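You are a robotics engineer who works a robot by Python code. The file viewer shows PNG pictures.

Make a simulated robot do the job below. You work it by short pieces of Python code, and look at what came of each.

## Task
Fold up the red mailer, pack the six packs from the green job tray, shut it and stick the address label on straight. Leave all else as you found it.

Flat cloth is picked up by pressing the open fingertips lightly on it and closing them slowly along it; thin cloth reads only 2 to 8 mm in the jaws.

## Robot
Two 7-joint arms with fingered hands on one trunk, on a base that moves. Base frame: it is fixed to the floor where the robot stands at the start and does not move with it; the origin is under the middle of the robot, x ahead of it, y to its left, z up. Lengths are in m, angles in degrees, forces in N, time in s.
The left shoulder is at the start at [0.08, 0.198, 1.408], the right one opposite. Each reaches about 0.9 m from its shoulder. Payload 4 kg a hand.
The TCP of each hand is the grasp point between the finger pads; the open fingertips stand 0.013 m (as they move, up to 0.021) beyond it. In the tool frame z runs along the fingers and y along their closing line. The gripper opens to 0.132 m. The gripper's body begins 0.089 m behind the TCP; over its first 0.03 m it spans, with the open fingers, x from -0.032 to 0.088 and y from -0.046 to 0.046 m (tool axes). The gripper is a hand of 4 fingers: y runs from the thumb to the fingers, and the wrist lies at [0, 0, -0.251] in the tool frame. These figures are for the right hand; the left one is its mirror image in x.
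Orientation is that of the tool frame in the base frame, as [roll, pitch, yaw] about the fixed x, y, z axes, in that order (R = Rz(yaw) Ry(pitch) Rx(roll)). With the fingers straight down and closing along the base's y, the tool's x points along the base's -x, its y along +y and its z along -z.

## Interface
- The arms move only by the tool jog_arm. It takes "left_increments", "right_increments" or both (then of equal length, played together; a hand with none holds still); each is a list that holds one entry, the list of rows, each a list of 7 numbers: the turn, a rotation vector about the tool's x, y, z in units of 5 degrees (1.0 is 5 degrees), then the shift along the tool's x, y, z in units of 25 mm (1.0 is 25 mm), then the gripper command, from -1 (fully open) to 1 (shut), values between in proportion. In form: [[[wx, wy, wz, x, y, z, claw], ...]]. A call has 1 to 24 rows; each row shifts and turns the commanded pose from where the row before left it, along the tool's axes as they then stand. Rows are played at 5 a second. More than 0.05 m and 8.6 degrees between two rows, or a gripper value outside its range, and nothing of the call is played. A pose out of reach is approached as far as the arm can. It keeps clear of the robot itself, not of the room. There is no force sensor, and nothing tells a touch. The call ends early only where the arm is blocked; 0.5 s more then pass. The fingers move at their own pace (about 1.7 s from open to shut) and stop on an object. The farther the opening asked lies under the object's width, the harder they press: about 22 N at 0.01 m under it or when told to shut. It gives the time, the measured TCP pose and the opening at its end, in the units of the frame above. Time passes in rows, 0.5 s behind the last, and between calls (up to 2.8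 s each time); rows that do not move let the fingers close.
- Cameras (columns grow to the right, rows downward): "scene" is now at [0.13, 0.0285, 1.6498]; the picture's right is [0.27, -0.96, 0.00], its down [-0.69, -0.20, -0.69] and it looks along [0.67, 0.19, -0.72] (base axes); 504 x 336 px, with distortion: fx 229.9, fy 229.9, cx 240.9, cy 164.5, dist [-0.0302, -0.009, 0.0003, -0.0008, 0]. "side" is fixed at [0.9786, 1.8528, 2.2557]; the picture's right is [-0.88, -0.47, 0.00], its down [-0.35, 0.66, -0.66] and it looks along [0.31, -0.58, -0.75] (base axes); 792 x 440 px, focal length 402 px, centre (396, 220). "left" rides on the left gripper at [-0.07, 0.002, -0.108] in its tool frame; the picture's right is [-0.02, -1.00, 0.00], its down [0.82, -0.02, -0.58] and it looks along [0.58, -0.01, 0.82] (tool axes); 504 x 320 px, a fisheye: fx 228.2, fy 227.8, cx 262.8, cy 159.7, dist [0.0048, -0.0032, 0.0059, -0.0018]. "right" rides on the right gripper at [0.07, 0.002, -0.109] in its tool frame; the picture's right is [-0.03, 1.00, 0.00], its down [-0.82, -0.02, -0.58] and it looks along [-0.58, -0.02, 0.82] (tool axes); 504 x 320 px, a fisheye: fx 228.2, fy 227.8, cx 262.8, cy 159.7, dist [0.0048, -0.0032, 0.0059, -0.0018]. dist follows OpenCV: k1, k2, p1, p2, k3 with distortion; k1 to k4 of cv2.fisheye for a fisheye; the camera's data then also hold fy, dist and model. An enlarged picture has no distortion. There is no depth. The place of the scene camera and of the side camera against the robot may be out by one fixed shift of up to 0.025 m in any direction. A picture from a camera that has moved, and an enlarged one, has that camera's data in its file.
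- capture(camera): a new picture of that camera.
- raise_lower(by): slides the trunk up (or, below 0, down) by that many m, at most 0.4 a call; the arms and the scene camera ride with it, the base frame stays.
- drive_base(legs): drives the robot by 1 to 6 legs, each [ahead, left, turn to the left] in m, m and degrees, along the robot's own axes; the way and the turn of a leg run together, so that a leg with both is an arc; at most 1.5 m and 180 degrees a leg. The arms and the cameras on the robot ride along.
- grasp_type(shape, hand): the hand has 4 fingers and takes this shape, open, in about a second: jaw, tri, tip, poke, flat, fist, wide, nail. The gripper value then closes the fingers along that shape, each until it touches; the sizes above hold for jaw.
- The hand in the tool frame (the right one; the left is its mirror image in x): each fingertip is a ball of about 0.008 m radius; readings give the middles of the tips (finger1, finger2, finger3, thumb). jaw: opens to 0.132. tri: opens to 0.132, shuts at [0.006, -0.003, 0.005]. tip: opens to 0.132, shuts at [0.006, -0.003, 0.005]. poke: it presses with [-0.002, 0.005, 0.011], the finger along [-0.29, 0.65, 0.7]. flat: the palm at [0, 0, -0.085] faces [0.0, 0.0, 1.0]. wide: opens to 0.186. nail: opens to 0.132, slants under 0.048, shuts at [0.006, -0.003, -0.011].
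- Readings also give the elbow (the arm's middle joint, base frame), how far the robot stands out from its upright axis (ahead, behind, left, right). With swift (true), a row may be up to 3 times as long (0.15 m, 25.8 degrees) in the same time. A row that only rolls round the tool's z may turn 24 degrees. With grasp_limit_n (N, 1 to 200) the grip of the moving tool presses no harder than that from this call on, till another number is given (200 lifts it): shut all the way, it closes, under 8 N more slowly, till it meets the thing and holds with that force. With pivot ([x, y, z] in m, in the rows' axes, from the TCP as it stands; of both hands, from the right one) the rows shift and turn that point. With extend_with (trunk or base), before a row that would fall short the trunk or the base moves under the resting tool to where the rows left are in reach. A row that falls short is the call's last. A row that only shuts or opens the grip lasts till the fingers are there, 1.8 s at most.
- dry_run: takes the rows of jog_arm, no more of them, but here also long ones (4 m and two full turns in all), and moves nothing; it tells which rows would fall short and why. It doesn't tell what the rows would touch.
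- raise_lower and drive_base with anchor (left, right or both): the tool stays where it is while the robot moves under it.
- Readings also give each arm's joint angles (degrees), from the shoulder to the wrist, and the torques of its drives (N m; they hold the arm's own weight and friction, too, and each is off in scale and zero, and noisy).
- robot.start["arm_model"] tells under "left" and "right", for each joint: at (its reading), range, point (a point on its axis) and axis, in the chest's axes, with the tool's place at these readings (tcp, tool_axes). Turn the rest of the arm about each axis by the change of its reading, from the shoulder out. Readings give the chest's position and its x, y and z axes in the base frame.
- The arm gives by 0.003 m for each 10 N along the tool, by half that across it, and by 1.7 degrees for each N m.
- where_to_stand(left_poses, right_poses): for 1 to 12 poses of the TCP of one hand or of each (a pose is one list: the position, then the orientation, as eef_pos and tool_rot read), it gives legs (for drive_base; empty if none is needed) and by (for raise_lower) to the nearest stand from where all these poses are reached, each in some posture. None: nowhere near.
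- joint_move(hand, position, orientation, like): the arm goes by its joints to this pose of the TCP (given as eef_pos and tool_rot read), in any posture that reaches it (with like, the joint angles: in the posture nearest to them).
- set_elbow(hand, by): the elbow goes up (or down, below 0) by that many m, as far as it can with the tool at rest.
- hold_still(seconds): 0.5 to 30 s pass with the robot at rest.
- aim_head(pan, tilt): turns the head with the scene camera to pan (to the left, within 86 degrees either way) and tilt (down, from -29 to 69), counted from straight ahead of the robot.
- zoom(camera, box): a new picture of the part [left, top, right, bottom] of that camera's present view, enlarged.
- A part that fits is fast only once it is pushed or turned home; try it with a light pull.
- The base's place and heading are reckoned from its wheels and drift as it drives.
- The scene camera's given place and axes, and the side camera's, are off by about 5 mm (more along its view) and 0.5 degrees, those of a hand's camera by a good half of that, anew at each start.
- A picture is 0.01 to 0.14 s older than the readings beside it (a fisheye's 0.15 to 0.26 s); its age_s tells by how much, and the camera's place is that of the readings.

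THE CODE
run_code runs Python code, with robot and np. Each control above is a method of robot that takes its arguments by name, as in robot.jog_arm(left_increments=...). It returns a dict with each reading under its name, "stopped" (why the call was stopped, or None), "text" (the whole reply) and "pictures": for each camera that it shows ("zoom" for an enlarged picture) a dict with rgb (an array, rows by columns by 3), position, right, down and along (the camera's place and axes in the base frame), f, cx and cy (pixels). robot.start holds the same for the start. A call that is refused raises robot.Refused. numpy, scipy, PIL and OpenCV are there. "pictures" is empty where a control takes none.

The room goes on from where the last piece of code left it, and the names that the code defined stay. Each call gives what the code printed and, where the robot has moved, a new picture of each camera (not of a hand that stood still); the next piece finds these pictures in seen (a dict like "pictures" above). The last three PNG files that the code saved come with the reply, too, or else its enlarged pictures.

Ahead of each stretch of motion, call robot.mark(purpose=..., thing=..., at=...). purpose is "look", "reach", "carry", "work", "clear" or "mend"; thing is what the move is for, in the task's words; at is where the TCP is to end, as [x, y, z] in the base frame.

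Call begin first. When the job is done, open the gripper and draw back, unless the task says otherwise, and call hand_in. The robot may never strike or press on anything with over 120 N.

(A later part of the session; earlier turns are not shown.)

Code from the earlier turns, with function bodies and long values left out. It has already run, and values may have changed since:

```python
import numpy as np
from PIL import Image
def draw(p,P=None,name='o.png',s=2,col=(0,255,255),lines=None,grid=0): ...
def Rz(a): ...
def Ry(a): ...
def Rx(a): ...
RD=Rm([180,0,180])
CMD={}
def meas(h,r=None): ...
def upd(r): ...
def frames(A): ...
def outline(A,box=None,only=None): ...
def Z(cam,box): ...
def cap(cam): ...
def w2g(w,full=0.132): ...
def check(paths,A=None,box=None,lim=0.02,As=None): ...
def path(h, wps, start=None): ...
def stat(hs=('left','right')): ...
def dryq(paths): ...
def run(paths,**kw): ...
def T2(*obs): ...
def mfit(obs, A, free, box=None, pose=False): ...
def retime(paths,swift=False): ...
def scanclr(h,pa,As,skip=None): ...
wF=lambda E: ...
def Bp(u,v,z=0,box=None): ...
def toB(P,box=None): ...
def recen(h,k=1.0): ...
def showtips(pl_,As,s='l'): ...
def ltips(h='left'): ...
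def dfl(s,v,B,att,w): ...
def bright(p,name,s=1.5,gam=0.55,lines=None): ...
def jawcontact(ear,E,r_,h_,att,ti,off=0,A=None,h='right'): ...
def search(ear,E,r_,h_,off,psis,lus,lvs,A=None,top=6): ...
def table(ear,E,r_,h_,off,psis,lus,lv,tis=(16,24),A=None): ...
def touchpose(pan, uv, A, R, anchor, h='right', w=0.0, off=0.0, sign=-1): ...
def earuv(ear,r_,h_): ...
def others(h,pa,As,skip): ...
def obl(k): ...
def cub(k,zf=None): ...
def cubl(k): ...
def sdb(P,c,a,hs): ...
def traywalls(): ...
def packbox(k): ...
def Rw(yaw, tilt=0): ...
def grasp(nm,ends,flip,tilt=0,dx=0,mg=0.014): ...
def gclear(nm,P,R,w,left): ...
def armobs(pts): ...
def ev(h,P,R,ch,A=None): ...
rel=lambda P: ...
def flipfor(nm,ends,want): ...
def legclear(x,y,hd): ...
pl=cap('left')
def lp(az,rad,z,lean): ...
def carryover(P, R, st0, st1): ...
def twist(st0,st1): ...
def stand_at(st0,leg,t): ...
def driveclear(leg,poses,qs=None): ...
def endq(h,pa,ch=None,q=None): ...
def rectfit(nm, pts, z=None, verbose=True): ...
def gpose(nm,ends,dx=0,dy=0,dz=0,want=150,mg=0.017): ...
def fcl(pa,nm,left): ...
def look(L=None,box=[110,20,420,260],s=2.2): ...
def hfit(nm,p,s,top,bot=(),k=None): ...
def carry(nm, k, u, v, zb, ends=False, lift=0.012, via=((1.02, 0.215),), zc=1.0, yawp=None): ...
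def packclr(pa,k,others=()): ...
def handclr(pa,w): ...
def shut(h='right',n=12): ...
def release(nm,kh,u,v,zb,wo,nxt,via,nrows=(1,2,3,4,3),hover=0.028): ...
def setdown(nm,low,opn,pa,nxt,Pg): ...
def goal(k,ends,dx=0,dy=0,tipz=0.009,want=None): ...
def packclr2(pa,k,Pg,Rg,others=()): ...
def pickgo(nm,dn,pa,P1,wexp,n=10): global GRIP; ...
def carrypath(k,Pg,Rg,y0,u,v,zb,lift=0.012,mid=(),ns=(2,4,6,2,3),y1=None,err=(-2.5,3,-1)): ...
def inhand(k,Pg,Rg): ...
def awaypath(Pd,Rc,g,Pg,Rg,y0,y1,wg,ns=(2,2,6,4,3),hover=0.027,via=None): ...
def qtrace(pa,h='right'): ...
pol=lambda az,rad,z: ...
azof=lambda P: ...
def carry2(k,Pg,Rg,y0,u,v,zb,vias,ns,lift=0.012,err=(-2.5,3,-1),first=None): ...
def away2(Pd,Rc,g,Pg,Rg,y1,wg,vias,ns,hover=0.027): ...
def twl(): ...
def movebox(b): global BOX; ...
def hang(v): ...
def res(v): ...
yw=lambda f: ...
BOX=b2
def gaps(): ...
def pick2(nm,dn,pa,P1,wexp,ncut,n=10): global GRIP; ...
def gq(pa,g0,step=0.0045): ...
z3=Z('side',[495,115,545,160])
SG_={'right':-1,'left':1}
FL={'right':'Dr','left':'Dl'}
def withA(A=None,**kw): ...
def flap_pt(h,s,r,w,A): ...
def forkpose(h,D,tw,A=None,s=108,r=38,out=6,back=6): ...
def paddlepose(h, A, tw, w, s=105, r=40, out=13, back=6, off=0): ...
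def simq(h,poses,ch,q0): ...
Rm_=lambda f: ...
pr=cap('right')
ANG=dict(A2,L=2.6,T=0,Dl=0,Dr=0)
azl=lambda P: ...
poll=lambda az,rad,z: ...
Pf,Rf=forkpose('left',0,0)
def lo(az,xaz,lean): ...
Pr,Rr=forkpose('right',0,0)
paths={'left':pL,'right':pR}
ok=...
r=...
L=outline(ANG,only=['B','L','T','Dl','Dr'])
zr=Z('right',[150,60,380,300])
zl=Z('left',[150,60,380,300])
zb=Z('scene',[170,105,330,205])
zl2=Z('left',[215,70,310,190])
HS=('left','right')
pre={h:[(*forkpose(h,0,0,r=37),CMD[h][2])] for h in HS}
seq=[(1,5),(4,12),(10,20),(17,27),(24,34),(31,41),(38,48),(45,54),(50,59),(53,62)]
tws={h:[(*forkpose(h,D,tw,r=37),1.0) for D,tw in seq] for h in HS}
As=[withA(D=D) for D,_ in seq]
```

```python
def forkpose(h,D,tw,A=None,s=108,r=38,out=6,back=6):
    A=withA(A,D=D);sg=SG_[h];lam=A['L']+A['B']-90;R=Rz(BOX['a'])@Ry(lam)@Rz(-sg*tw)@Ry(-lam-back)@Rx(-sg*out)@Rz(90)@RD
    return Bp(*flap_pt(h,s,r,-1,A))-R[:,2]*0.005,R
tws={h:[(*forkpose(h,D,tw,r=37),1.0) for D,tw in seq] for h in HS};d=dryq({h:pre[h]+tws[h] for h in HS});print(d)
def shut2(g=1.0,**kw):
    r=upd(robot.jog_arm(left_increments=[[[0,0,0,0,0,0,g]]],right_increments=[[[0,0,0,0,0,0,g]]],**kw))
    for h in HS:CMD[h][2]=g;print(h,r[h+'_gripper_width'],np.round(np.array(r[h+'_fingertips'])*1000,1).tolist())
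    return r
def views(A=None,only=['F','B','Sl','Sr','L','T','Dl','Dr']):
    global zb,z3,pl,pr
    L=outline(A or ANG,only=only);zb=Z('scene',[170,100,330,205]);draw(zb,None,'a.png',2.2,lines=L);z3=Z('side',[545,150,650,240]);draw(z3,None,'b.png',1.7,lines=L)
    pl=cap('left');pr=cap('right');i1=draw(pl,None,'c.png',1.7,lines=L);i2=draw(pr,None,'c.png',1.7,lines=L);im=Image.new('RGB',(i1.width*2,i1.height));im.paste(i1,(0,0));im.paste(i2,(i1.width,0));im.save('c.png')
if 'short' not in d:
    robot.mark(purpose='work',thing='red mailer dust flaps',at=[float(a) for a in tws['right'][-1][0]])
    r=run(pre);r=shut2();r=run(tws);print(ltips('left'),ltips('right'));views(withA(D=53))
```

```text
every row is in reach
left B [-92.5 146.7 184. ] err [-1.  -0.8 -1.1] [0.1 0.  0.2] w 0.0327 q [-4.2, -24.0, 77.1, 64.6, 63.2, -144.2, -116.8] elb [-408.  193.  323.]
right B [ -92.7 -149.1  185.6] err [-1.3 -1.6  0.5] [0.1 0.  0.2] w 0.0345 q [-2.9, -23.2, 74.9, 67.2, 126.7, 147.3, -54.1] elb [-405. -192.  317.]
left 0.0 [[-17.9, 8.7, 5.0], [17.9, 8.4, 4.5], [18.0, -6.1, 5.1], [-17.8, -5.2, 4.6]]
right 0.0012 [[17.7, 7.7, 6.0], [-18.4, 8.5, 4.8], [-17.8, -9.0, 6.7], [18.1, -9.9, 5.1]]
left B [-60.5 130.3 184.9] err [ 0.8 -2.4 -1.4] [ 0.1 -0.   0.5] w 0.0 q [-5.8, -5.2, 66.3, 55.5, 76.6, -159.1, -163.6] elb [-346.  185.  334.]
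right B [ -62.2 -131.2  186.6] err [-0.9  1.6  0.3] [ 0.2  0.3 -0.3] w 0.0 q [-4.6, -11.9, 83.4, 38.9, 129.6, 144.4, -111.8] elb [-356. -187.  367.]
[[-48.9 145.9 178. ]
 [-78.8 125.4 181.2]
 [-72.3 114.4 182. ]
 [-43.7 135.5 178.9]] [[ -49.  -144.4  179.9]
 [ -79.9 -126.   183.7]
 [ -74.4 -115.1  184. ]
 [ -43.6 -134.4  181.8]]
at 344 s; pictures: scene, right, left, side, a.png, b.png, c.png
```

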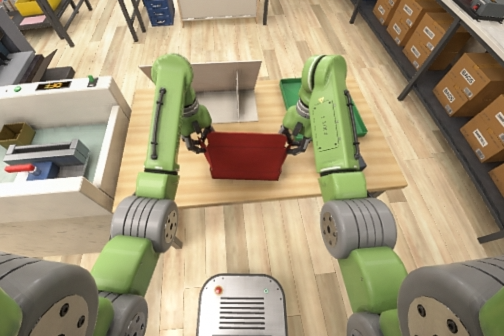

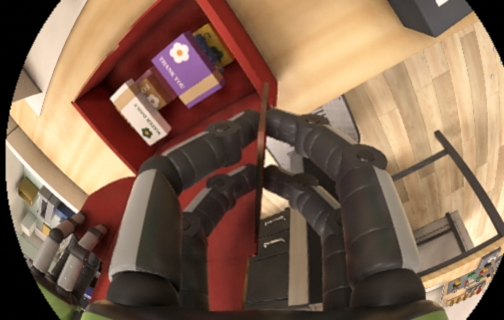

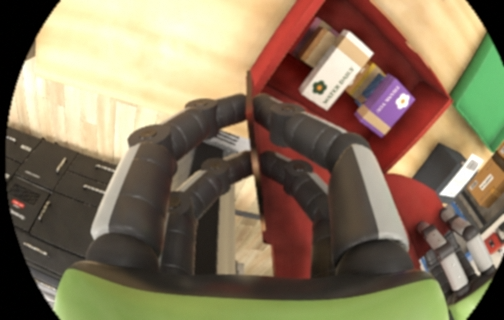

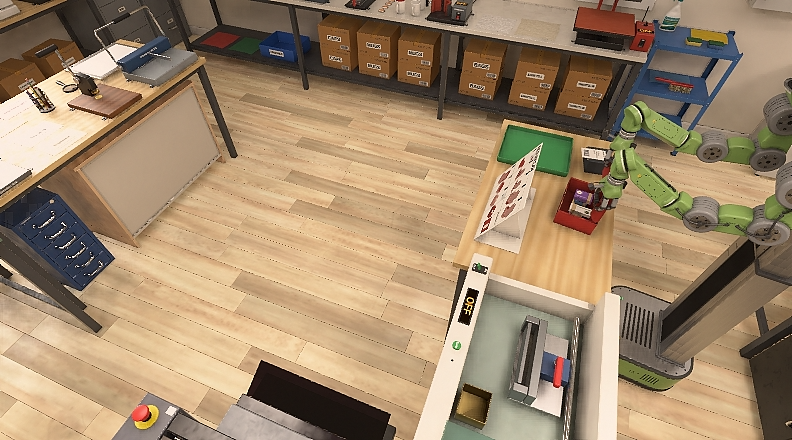

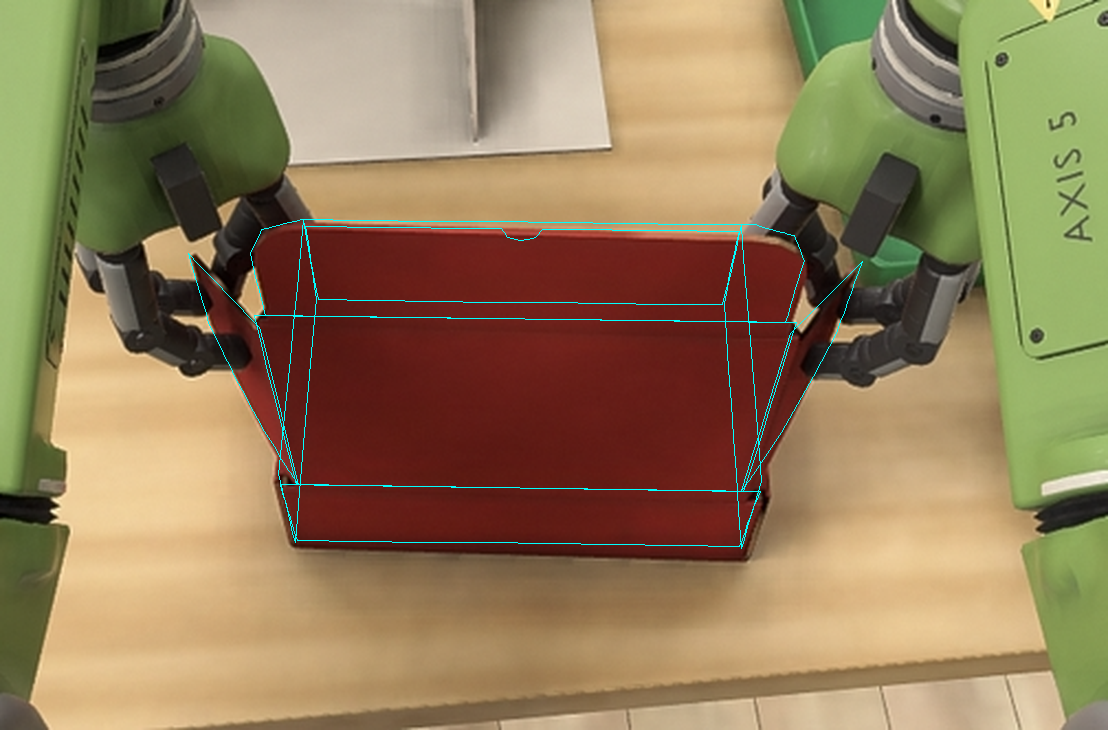

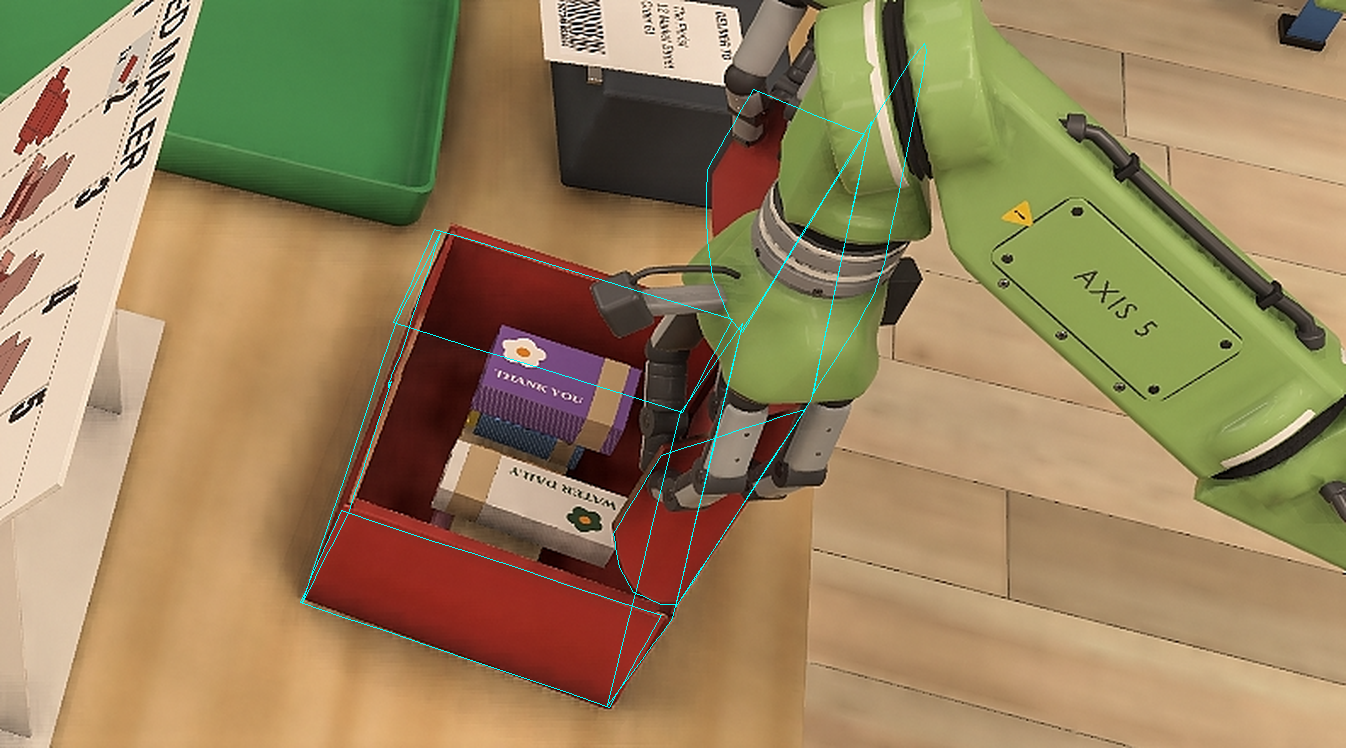

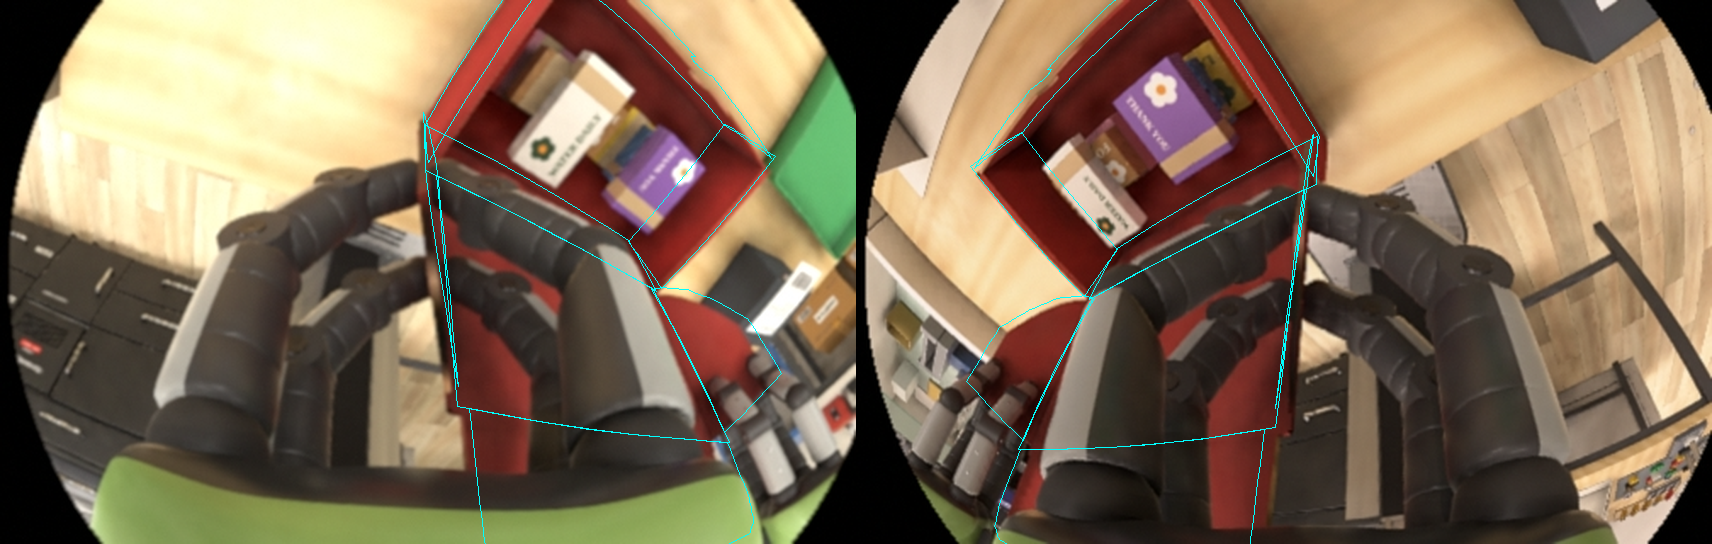

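```python
obs=[(zb,2.2,'base',(-80,120.5),(291,546)),(zb,2.2,'base',(-80,-120.5),(748,559)),(zb,2.2,'L',(-308,110.5),(255,319)),(zb,2.2,'L',(-308,-110.5),(801,330)),(zb,2.2,'Dl',(-278,174.5),(193,256)),(zb,2.2,'T',(-374.5,84),(303,226)),(zb,2.2,'T',(-374.5,-84),(745,236)),
(pl,1.7,'F',(152.5,-118.5),(768,163)),(pr,1.7,'F',(152.5,118.5),(977-857,173)),(z3,1.7,'F',(152.5,-118.5),(452,228)),(z3,1.7,'base',(80,120.5),(306,598)),(z3,1.7,'base',(-80,120.5),(610,709))]
A2,b2=mfit(obs,withA(D=56),['L','Dl'],pose=True);print(b2)
movebox(b2);ANG=withA(A2,D=56)
for h in HS:
    T=ltips(h);print(h,T,[np.round(np.linalg.inv(frames(ANG)[FL[h]])@np.r_[t,1],1)[:3] for t in T])
```

```text
[-4.2 -1.4 -0.9] {'L': 3.1, 'Dl': 54.8} [ 1.1 -0.  -1.7 -0.3 -0.5  0.4 -1.2  1.5 -0.3 -0.6 -0.7 -0.9  3.9 -0.5  1.3  1.   0.2 -4.3 -0.9  3.3 -0.2  2.2  2.1  0.4]
{'O': array([0.8249, 0.3833, 0.8841]), 'a': 0.18618977111879298}
left [[-47.  146.6 178. ]
 [-76.5 125.7 181.2]
 [-69.9 114.8 182. ]
 [-41.6 136.4 178.9]] [array([-257.9,  166. ,   -7.4]), array([-262.1,  129.9,   -6.5]), array([-262.7,  129.3,    6.2]), array([-258.7,  164.8,    4.1])]
right [[ -42.5 -143.7  179.9]
 [ -73.7 -125.8  183.7]
 [ -68.4 -114.7  184. ]
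 [ -37.3 -133.5  181.8]] [array([-259.7, -168.1,   -2.4]), array([-264.5, -132.4,   -5. ]), array([-264.6, -130.6,    7.2]), array([-261.4, -166.8,    9. ])]
at 344 s; pictures: none, as the robot has not moved
```

```python
W2=0.036;g2=w2g(W2)
def paddlepose(h,A,tw,w=W2,s=108,r=40,out=13,back=6,off=0):
    sg=SG_[h];R=Rz(BOX['a'])@Ry(-back)@Rx(-sg*out)@Rz(-sg*tw)@Rz(90)@RD
    tip=np.array([0.018*sg,w/2+0.008,0.005]);return Bp(*flap_pt(h,s,r,-3-8-off,A))-R@tip,R
stB={};stC={}
seqC=[(32,24),(40,17),(48,11),(56,6),(64,2),(72,0),(80,0),(87,0),(92,0),(94,0)]
for h in HS:
    stB[h]=path(h,[(*paddlepose(h,withA(D=33),44,r=36,out=9,off=3),g2,3),(*paddlepose(h,withA(D=25),30,r=50,out=11,off=2),g2,3)],start=[CMD[h][0],CMD[h][1],g2])
    stC[h]=[(*paddlepose(h,withA(D=D),tw,r=50-0.12*(D-tw),off=-1.0),g2) for D,tw in seqC]
AsB=[withA(D=D) for D in(38,35,31,28,27,27)];AsC=[withA(D=D) for D,_ in seqC]
for h in HS:scanclr(h,stB[h]+stC[h],AsB+AsC);others(h,stB[h]+stC[h],AsB+AsC,[FL[h]])
check({h:stB[h]+stC[h] for h in HS},As=AsB+AsC);print(dryq({h:stB[h]+stC[h] for h in HS}))
h='right'
for (P,R,g),A in zip(stB[h]+stC[h],AsB+AsC):
    T=[toB(P+R@np.array([sx*.018,sy*(W2/2+.008),.005])) for sx,sy in((-1,1),(1,1),(-1,-1),(1,-1))];M=np.linalg.inv(frames(A)[FL[h]]);print(A['Dr'],[(round(-(M@np.r_[t,1])[1]-110),round((M@np.r_[t,1])[2])) for t in T])
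lams=[0,4,10,17,25,33,41,48,53,56];AsD=[withA(D=94,lam=l) for l in lams];stD={h:[(*paddlepose(h,A,0,r=38.7,off=-1),g2) for A in AsD] for h in HS}
others('right',stD['right'],AsD,['Dr']);scanclr('right',stD['right'],AsD);check(stD,As=AsD)
```

```text
0:Dl-2 1:Dl-3 2:Dl-2 3:Dl1 4:Dl2 5:Dl4 6:Dl-1 7:Dl-0 8:Dl-0 9:Dl-0 10:Dl-1 11:Dl-0 12:Dl-0 13:Dl-0 14:Dl-0 15:Dl-1
0:T22 1:T24 2:T26 3:T31 4:L36 5:L41 6:L40 7:L38 8:L36 9:L32 10:L28 11:L23 12:L18 13:L14 14:L11 15:L10
0:Dr-4 1:Dr-3 2:Dr-2 3:Dr1 4:Dr2 5:Dr4 6:Dr-1 7:Dr-0 8:Dr-0 9:Dr-0 10:Dr-1 11:Dr-0 12:Dr-1 13:Dr-1 14:Dr-0 15:Dr-0
0:T22 1:T24 2:T26 3:T31 4:L36 5:L41 6:L40 7:L38 8:L36 9:L32 10:L28 11:L23 12:L18 13:L14 14:L11 15:L10
16 rows; right/tip/Dr -4@0, left/tip/Dl -3@1, left/fing/Dl 2@15, right/fing/Dr 2@15 {'left': array([  -1.,   -5.,   67.,   52.,   66., -138., -123.]), 'right': array([ -0.,  -6.,  65.,  57., 139., 141., -49.])}
every row is in reach
38 [(33, -17), (67, -6), (16, 32), (50, 43)]
35 [(34, -15), (69, -5), (21, 34), (55, 44)]
31 [(36, -13), (71, -4), (25, 37), (60, 46)]
28 [(40, -12), (75, -4), (30, 39), (65, 46)]
27 [(44, -13), (80, -7), (38, 38), (73, 44)]
27 [(50, -15), (85, -12), (47, 37), (83, 39)]
32 [(49, -10), (84, -14), (56, 41), (92, 37)]
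40 [(47, -10), (80, -23), (68, 37), (100, 24)]
48 [(46, -10), (74, -31), (77, 31), (105, 11)]
56 [(44, -10), (67, -36), (84, 23), (107, -3)]
64 [(43, -10), (60, -41), (88, 14), (105, -16)]
72 [(41, -10), (53, -43), (91, 6), (102, -27)]
80 [(40, -10), (47, -44), (91, -1), (98, -35)]
87 [(40, -10), (42, -45), (91, -7), (94, -42)]
92 [(39, -10), (38, -45), (91, -12), (90, -47)]
94 [(39, -10), (37, -45), (90, -14), (89, -49)]
0:L9 1:L8 2:L6 3:L6 4:L5 5:L4 6:L4 7:L4 8:L3 9:L3
0:Dr-0 1:Dr-0 2:Dr-1 3:Dr-0 4:Dr-0 5:Dr-1 6:Dr-0 7:Dr-1 8:Dr-0 9:Dr-0
10 rows; left/tip/Dl -1@0, right/tip/Dr -1@2, left/fing/Dl 2@9, right/fing/Dr 2@9, left/fing/L 3@9, right/fing/L 3@9, left/body/T 14@4, right/body/T 14@4 {'left': array([  -1.,   18.,   40.,   42.,   51., -115., -141.]), 'right': array([  0.,  16.,  38.,  48., 153., 118., -37.])}
at 344 s; pictures: scene, side
```

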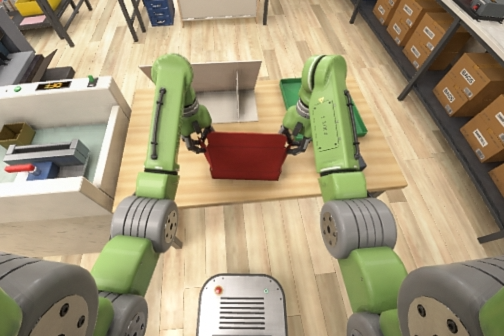

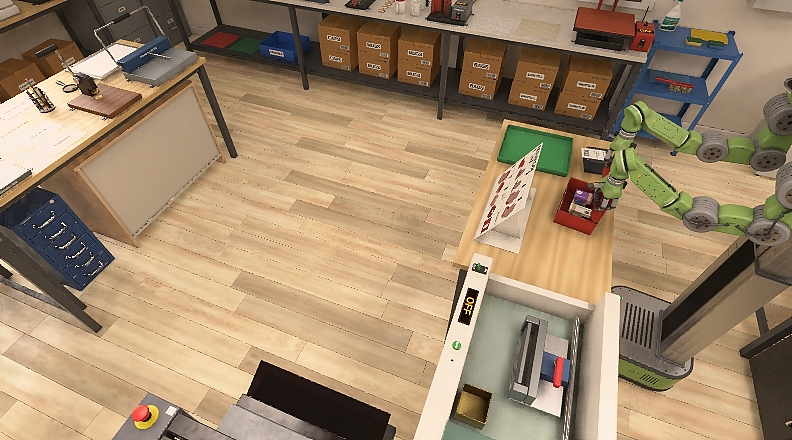

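```python
for h in HS:recen(h,0.5)
for h in HS:
    stB[h]=path(h,[(*paddlepose(h,withA(D=33),44,r=36,out=9,off=3),g2,3),(*paddlepose(h,withA(D=25),30,r=50,out=11,off=2),g2,3)],start=[CMD[h][0],CMD[h][1],g2])
    stC[h]=[(*paddlepose(h,withA(D=D),tw,r=50-0.12*(D-tw),off=-1.0,out=min(15,11.5+0.5*i)),g2) for i,(D,tw) in enumerate(seqC)]
robot.mark(purpose='work',thing='red mailer dust flaps',at=[float(a) for a in stC['right'][-1][0]])
r=shut2(g2)
if min(r['left_gripper_width'],r['right_gripper_width'])>0.028:
    r=run(retime({h:stB[h]+stC[h] for h in HS}));print(ltips('left'),ltips('right'))
views(withA(D=94))
```

```text
left 0.0387 [[-18.4, 31.5, 5.3], [17.6, 26.3, 5.3], [17.9, -26.2, 5.4], [-17.4, -25.1, 4.8]]
right 0.0381 [[17.3, 30.1, 4.7], [-17.8, 26.2, 5.1], [-18.0, -25.7, 5.3], [17.9, -26.5, 5.3]]
left B [-25.1 137.3 182.9] err [-0.2  2.3 -1.4] [0. 0. 0.] w 0.0365 q [-0.1, -5.7, 67.7, 52.0, 67.9, -137.4, -124.3] elb [-346.  195.  336.]
right B [ -25.9 -136.1  185.3] err [-1.1 -1.1  1. ] [-0.   0.  -0.2] w 0.0368 q [1.1, -6.7, 64.6, 58.7, 140.6, 141.6, -49.4] elb [-345. -202.  324.]
[[-50.1 152.9 170.4]
 [-50.  118.3 179.9]
 [  1.1 118.6 185. ]
 [  0.9 152.9 176.4]] [[ -50.  -152.6  173. ]
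 [ -51.9 -117.5  182.2]
 [  -0.3 -117.4  187.5]
 [   1.4 -152.1  178.4]]
at 350 s; pictures: scene, right, left, side, a.png, b.png, c.png
```

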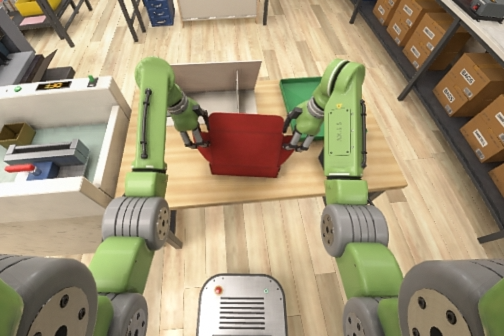

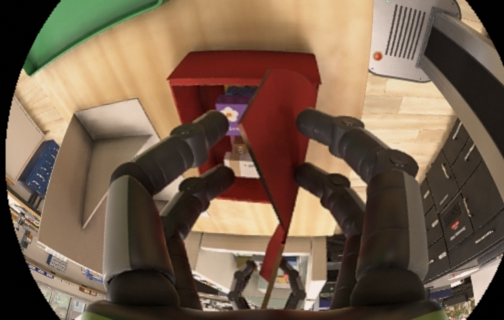

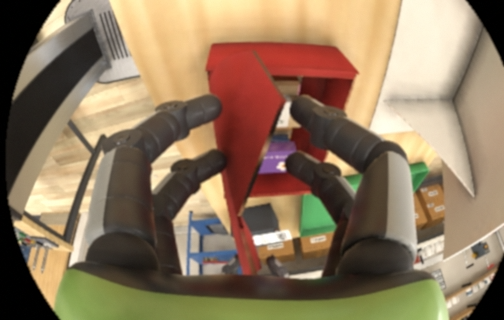

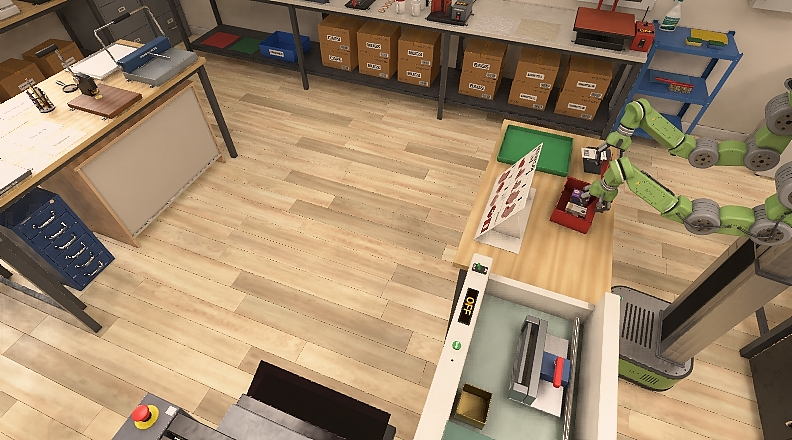

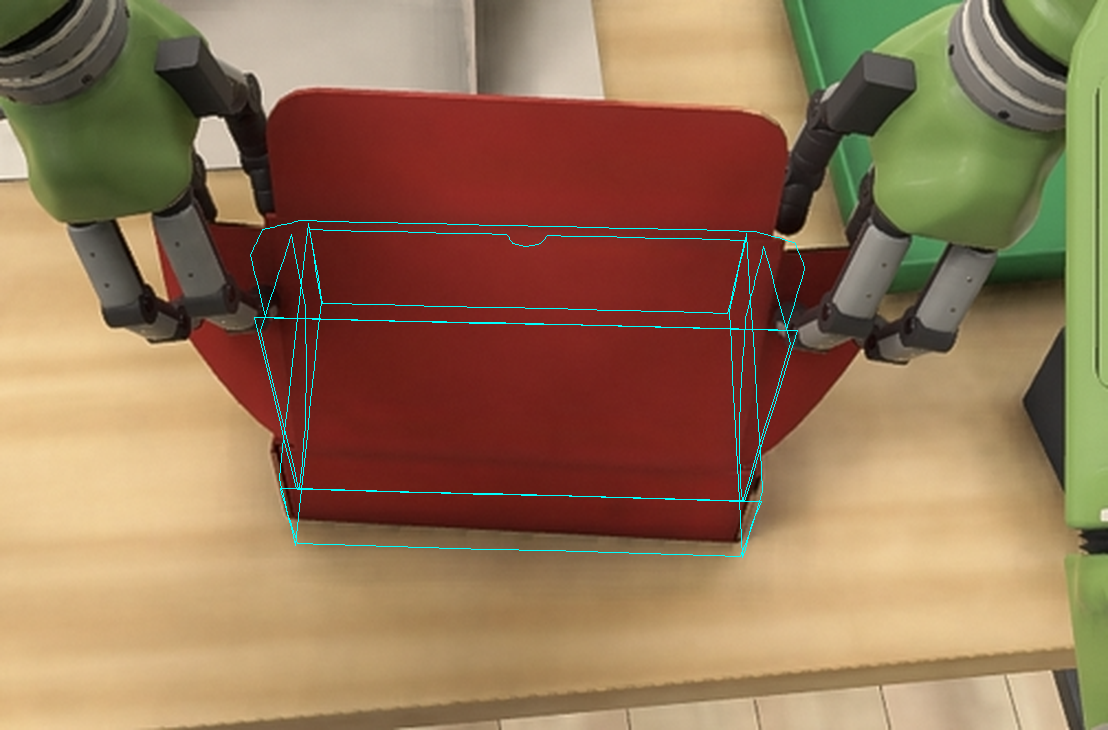

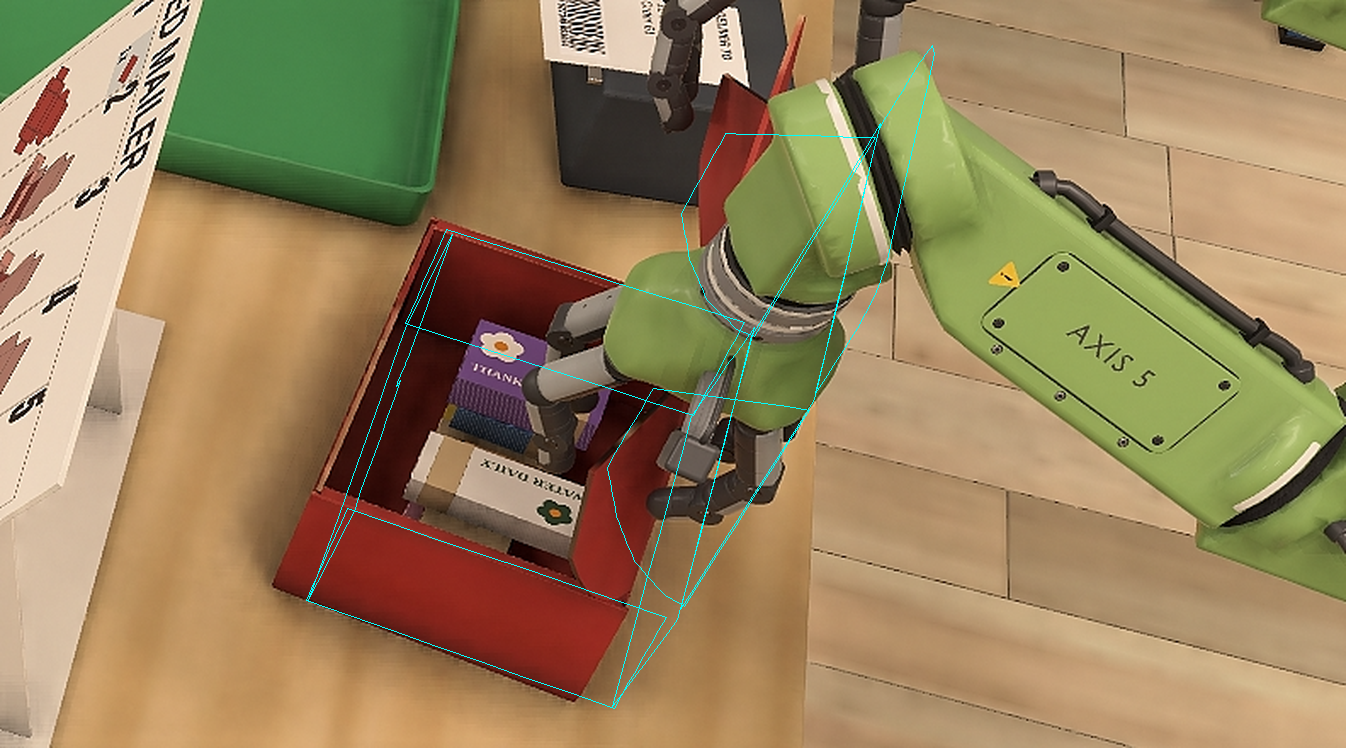

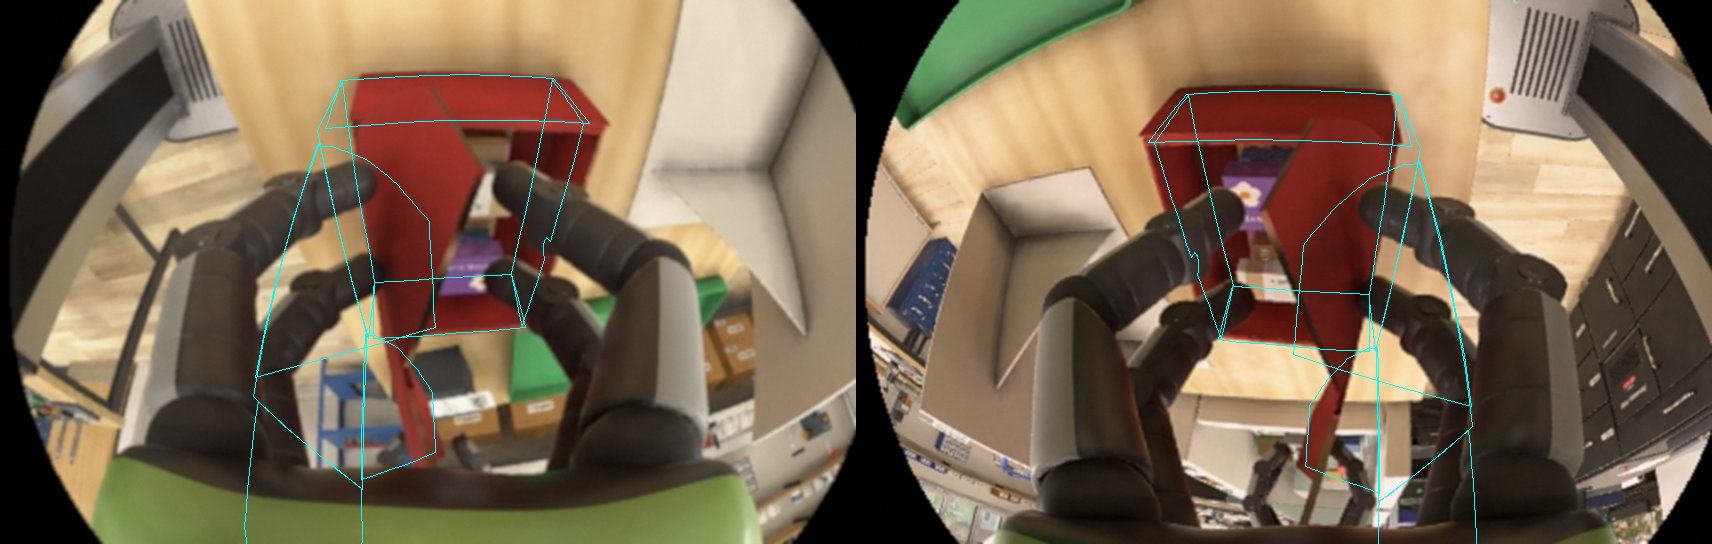

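```python
import inspect
b0=dict(BOX); 
b1={'O':BOX['O']+np.array([0.013,0,0]),'a':BOX['a']-1}
movebox(b1)
A=withA(ANG,D=28,lam=13)
views(A)
print(stat())
```

```text
left B [-40.4 136.7 182.9] err [-0.2  2.3 -1.4] [0. 0. 0.] w 0.0365 q [-0.1, -5.7, 67.7, 52.0, 67.9, -137.4, -124.3] elb [-362.  189.  336.]
right B [ -36.6 -136.7  185.3] err [-1.1 -1.2  1. ] [-0.   0.  -0.2] w 0.0368 q [1.1, -6.7, 64.6, 58.7, 140.6, 141.6, -49.4] elb [-354. -208.  324.]
None
at 350 s; pictures: a.png, b.png, c.png
```

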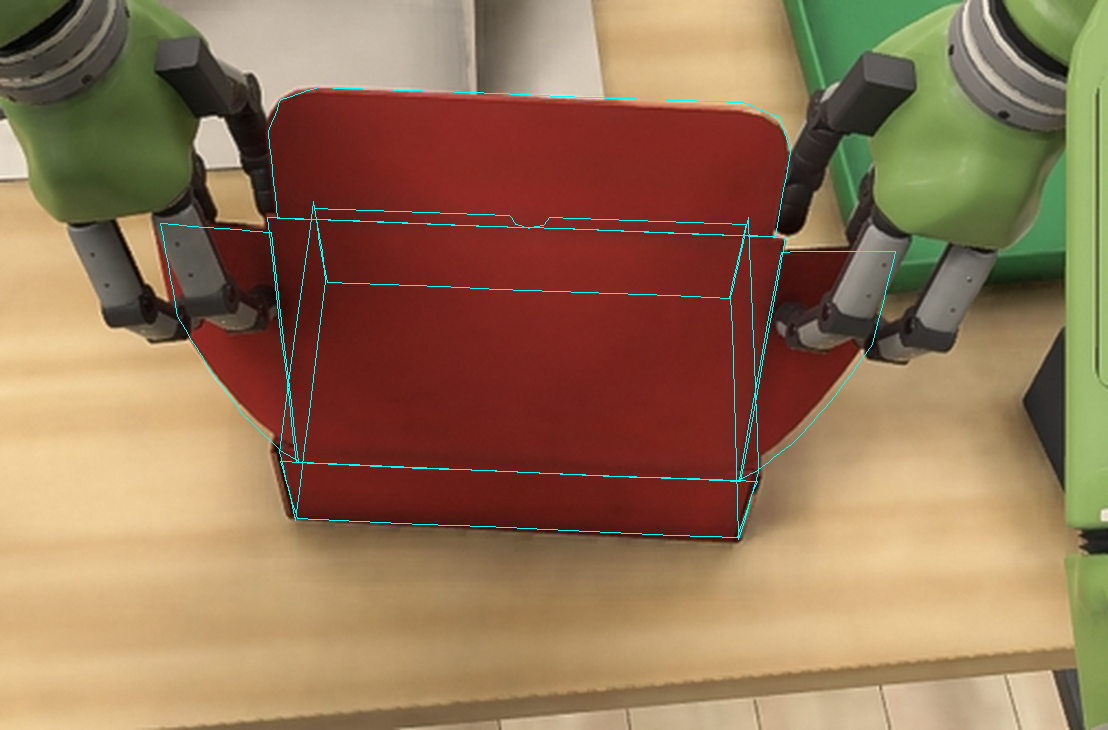

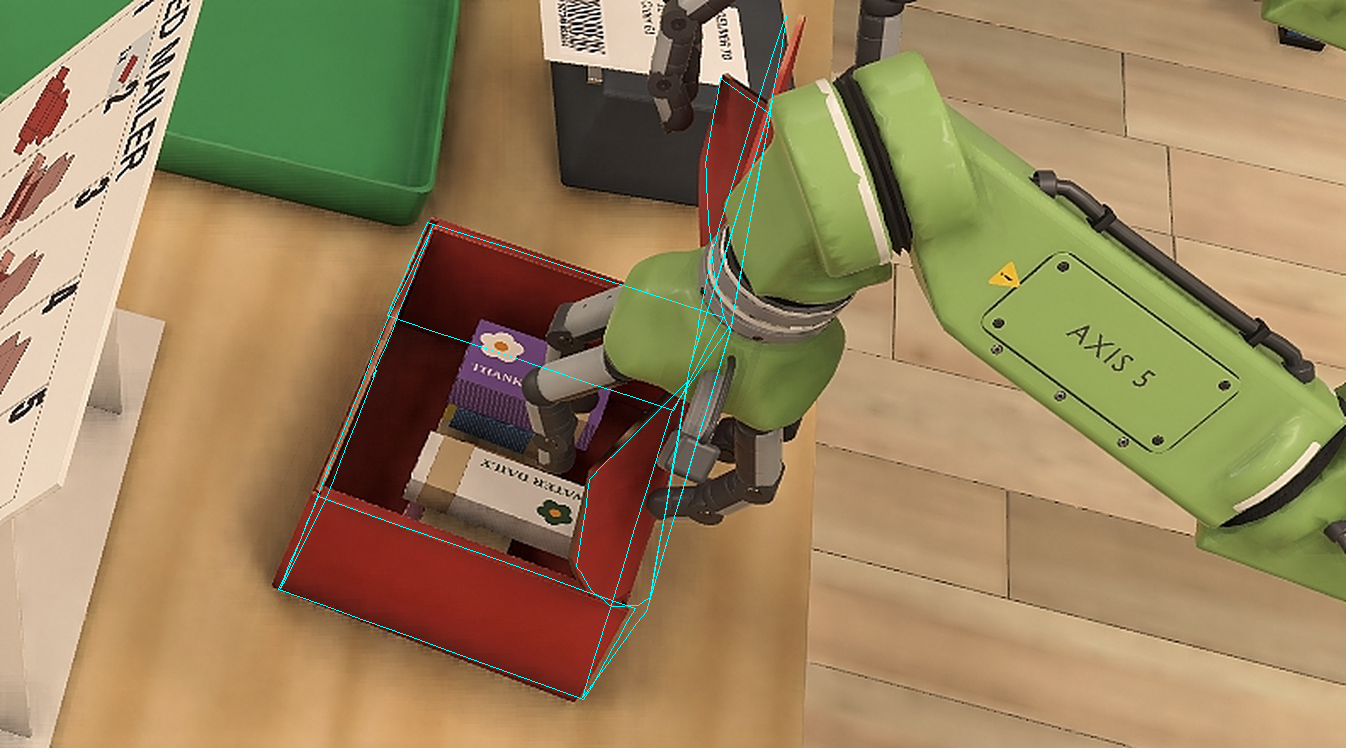

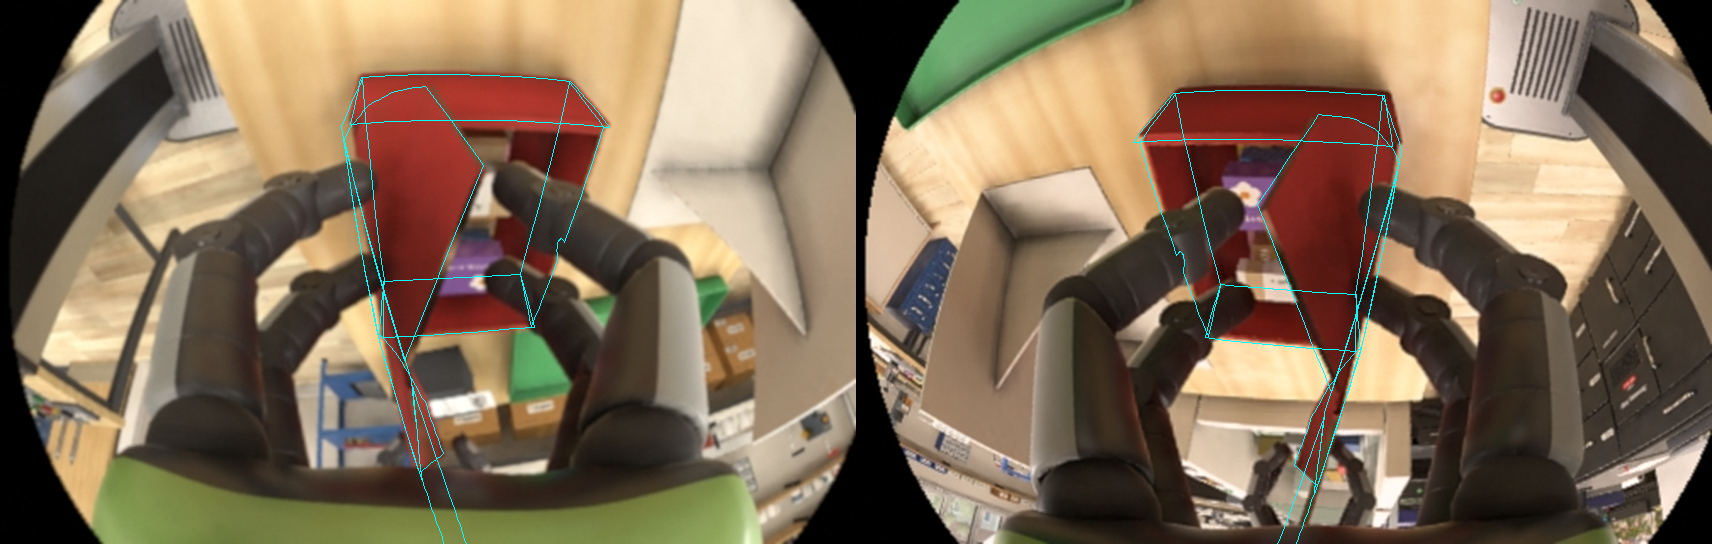

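```python
obs=[(zb,2.2,'L',(-308,110),(268,218)),(zb,2.2,'L',(-308,-110),(785,240)),
(zb,2.2,'Dl',(-153.5-124.5,174.5),(161,223)),
(zb,2.2,'base',(-80,120.5),(291,518)),(zb,2.2,'base',(-80,-120.5),(741,541)),
(z3,1.7,'base',(80,120.5),(274,585)),(z3,1.7,'base',(-80,120.5),(577,702)),
(z3,1.7,'Dr',(-153.5-124.5,-174.5),(724,74)),(z3,1.7,'Dl',(-153.5-124.5,174.5),(590,468)),
(pl,1.7,'Dl',(-153.5-124.5,174.5),(485,165)),(pr,1.7,'Dr',(-153.5-124.5,-174.5),(1260-856,207)),
(pl,1.7,'Dl',(-153.5-67.5,174.5),(428,87))]
A2,b2=mfit(obs,A,['L','Dl','Dr'],pose=True)
print(b2)
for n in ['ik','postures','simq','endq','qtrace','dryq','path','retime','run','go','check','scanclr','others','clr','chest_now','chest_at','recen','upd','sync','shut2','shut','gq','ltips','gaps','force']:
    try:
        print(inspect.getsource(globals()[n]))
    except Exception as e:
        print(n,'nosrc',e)
for h in HS:
    print(h,[ (j['range']) for j in robot.start['arm_model'][h]['joints']] if 'joints' in robot.start['arm_model'][h] else robot.start['arm_model'][h])
```

```text
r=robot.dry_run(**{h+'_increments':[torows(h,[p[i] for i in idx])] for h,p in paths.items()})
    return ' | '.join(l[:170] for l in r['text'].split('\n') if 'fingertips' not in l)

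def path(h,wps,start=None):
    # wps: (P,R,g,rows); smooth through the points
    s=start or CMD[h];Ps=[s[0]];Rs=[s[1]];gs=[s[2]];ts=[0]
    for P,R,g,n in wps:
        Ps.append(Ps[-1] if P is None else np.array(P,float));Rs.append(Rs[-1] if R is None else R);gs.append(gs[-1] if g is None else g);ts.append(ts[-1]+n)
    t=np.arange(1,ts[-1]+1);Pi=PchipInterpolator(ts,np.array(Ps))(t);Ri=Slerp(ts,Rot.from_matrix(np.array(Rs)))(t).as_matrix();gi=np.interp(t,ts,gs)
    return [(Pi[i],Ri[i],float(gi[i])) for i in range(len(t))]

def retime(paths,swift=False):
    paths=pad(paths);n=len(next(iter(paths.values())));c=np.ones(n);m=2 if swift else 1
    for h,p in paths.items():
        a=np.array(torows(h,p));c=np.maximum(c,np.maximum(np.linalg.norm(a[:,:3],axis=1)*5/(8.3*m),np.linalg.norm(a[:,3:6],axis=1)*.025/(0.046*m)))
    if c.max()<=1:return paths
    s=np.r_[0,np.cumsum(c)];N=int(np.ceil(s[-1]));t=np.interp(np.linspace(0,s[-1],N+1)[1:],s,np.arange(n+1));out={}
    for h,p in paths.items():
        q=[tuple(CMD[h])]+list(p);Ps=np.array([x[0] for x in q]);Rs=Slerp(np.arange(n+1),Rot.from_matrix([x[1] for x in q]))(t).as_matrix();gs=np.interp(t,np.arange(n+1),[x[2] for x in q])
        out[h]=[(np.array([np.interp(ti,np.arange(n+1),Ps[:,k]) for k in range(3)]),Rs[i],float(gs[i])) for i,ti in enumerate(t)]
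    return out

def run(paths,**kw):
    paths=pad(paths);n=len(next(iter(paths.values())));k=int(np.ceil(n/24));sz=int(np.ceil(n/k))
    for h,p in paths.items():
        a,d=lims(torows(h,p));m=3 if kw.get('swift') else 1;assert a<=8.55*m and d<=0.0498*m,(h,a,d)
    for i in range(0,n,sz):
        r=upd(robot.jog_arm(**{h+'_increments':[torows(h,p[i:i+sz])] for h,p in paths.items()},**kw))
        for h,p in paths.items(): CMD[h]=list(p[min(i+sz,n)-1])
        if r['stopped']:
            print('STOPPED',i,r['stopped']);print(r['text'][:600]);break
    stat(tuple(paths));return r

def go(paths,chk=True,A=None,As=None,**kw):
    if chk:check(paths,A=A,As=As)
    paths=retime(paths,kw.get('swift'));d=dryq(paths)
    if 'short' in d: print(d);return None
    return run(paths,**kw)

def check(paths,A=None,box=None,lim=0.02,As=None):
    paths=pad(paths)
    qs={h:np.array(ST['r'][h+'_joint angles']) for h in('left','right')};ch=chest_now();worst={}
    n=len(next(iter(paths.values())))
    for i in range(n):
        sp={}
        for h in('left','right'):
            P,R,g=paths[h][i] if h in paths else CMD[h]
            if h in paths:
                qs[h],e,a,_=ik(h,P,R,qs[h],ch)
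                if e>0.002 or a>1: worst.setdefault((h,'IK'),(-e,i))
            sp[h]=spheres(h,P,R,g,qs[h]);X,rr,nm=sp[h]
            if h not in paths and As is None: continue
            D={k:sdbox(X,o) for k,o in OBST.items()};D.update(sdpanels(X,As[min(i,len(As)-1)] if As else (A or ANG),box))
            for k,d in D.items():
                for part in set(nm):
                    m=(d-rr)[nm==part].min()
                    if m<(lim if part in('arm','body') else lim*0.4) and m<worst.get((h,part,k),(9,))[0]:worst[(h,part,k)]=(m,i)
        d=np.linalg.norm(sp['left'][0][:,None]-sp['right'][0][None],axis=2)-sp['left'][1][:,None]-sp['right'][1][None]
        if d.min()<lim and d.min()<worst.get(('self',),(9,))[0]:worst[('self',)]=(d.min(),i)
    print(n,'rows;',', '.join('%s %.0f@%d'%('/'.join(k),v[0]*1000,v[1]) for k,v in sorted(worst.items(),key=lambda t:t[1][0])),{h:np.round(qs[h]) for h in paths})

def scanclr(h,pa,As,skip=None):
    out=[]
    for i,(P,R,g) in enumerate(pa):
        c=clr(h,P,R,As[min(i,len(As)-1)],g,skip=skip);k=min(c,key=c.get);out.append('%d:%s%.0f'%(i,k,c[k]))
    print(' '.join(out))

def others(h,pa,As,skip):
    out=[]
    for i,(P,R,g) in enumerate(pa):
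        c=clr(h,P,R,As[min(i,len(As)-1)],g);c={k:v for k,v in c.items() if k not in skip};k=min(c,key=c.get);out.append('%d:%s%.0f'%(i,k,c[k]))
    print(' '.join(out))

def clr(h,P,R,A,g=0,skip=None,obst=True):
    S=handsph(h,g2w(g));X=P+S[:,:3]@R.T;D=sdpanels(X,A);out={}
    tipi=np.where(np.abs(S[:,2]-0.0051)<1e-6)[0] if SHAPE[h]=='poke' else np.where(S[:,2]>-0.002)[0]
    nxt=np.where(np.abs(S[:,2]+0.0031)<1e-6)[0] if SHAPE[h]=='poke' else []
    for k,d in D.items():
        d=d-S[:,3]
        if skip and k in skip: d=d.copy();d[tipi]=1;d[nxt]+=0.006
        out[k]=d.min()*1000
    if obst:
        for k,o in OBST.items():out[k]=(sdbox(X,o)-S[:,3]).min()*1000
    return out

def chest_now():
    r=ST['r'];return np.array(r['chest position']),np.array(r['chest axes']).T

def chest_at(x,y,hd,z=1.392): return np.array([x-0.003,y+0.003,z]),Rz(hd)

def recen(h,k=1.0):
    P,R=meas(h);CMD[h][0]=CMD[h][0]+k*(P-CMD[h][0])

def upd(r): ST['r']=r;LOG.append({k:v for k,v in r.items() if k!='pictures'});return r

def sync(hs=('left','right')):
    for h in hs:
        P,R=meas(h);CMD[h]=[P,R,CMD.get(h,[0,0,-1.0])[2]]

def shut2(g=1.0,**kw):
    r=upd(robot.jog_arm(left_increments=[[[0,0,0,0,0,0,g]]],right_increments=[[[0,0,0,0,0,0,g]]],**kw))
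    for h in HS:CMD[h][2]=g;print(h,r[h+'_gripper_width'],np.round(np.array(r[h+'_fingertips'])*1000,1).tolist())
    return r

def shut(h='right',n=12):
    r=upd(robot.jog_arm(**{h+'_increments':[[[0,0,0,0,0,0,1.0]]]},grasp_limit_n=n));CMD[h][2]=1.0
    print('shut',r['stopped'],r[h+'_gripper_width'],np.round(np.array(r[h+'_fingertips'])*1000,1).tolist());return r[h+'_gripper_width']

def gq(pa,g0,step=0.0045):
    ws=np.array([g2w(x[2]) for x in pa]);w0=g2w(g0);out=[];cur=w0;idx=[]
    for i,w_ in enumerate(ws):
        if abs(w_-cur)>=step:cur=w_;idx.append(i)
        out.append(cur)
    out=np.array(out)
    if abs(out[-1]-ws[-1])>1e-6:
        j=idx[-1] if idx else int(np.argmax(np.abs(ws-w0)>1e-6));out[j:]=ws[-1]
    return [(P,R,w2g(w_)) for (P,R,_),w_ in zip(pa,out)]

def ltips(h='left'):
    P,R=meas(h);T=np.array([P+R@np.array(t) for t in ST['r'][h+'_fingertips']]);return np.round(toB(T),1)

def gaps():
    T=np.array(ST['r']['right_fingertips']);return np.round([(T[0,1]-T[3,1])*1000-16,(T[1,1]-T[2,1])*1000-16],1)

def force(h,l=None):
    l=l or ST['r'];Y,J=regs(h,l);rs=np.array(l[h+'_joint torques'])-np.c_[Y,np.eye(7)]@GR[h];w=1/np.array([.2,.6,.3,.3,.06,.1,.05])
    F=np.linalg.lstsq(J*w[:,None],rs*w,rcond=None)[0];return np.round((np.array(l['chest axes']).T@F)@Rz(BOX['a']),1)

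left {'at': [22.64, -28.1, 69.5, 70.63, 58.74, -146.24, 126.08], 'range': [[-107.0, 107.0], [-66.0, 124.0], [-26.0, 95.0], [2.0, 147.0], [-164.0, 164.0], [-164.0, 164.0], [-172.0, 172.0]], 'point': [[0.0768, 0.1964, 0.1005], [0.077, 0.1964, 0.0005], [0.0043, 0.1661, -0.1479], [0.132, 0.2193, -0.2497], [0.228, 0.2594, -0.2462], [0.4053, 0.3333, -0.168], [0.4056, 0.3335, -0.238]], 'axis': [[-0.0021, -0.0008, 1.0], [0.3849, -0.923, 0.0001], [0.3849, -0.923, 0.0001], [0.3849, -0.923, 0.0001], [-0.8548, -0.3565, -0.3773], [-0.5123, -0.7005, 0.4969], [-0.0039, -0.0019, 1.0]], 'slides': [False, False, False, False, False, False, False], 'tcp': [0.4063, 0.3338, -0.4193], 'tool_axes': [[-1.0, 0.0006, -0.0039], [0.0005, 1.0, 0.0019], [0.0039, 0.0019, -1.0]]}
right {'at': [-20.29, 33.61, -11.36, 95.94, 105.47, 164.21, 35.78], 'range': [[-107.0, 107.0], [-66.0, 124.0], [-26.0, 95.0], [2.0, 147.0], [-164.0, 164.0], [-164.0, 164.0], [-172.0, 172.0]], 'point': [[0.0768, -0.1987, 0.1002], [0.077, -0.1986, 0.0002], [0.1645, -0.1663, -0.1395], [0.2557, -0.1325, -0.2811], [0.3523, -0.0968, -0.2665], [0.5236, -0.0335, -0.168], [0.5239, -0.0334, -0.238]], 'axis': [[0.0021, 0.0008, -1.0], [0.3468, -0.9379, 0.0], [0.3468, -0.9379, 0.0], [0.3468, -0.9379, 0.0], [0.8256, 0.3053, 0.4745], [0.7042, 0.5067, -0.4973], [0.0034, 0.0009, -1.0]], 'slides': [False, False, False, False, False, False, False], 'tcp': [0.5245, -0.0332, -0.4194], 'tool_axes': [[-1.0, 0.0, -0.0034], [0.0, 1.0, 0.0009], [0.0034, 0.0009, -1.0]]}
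at 350 s; pictures: none, as the robot has not moved
```

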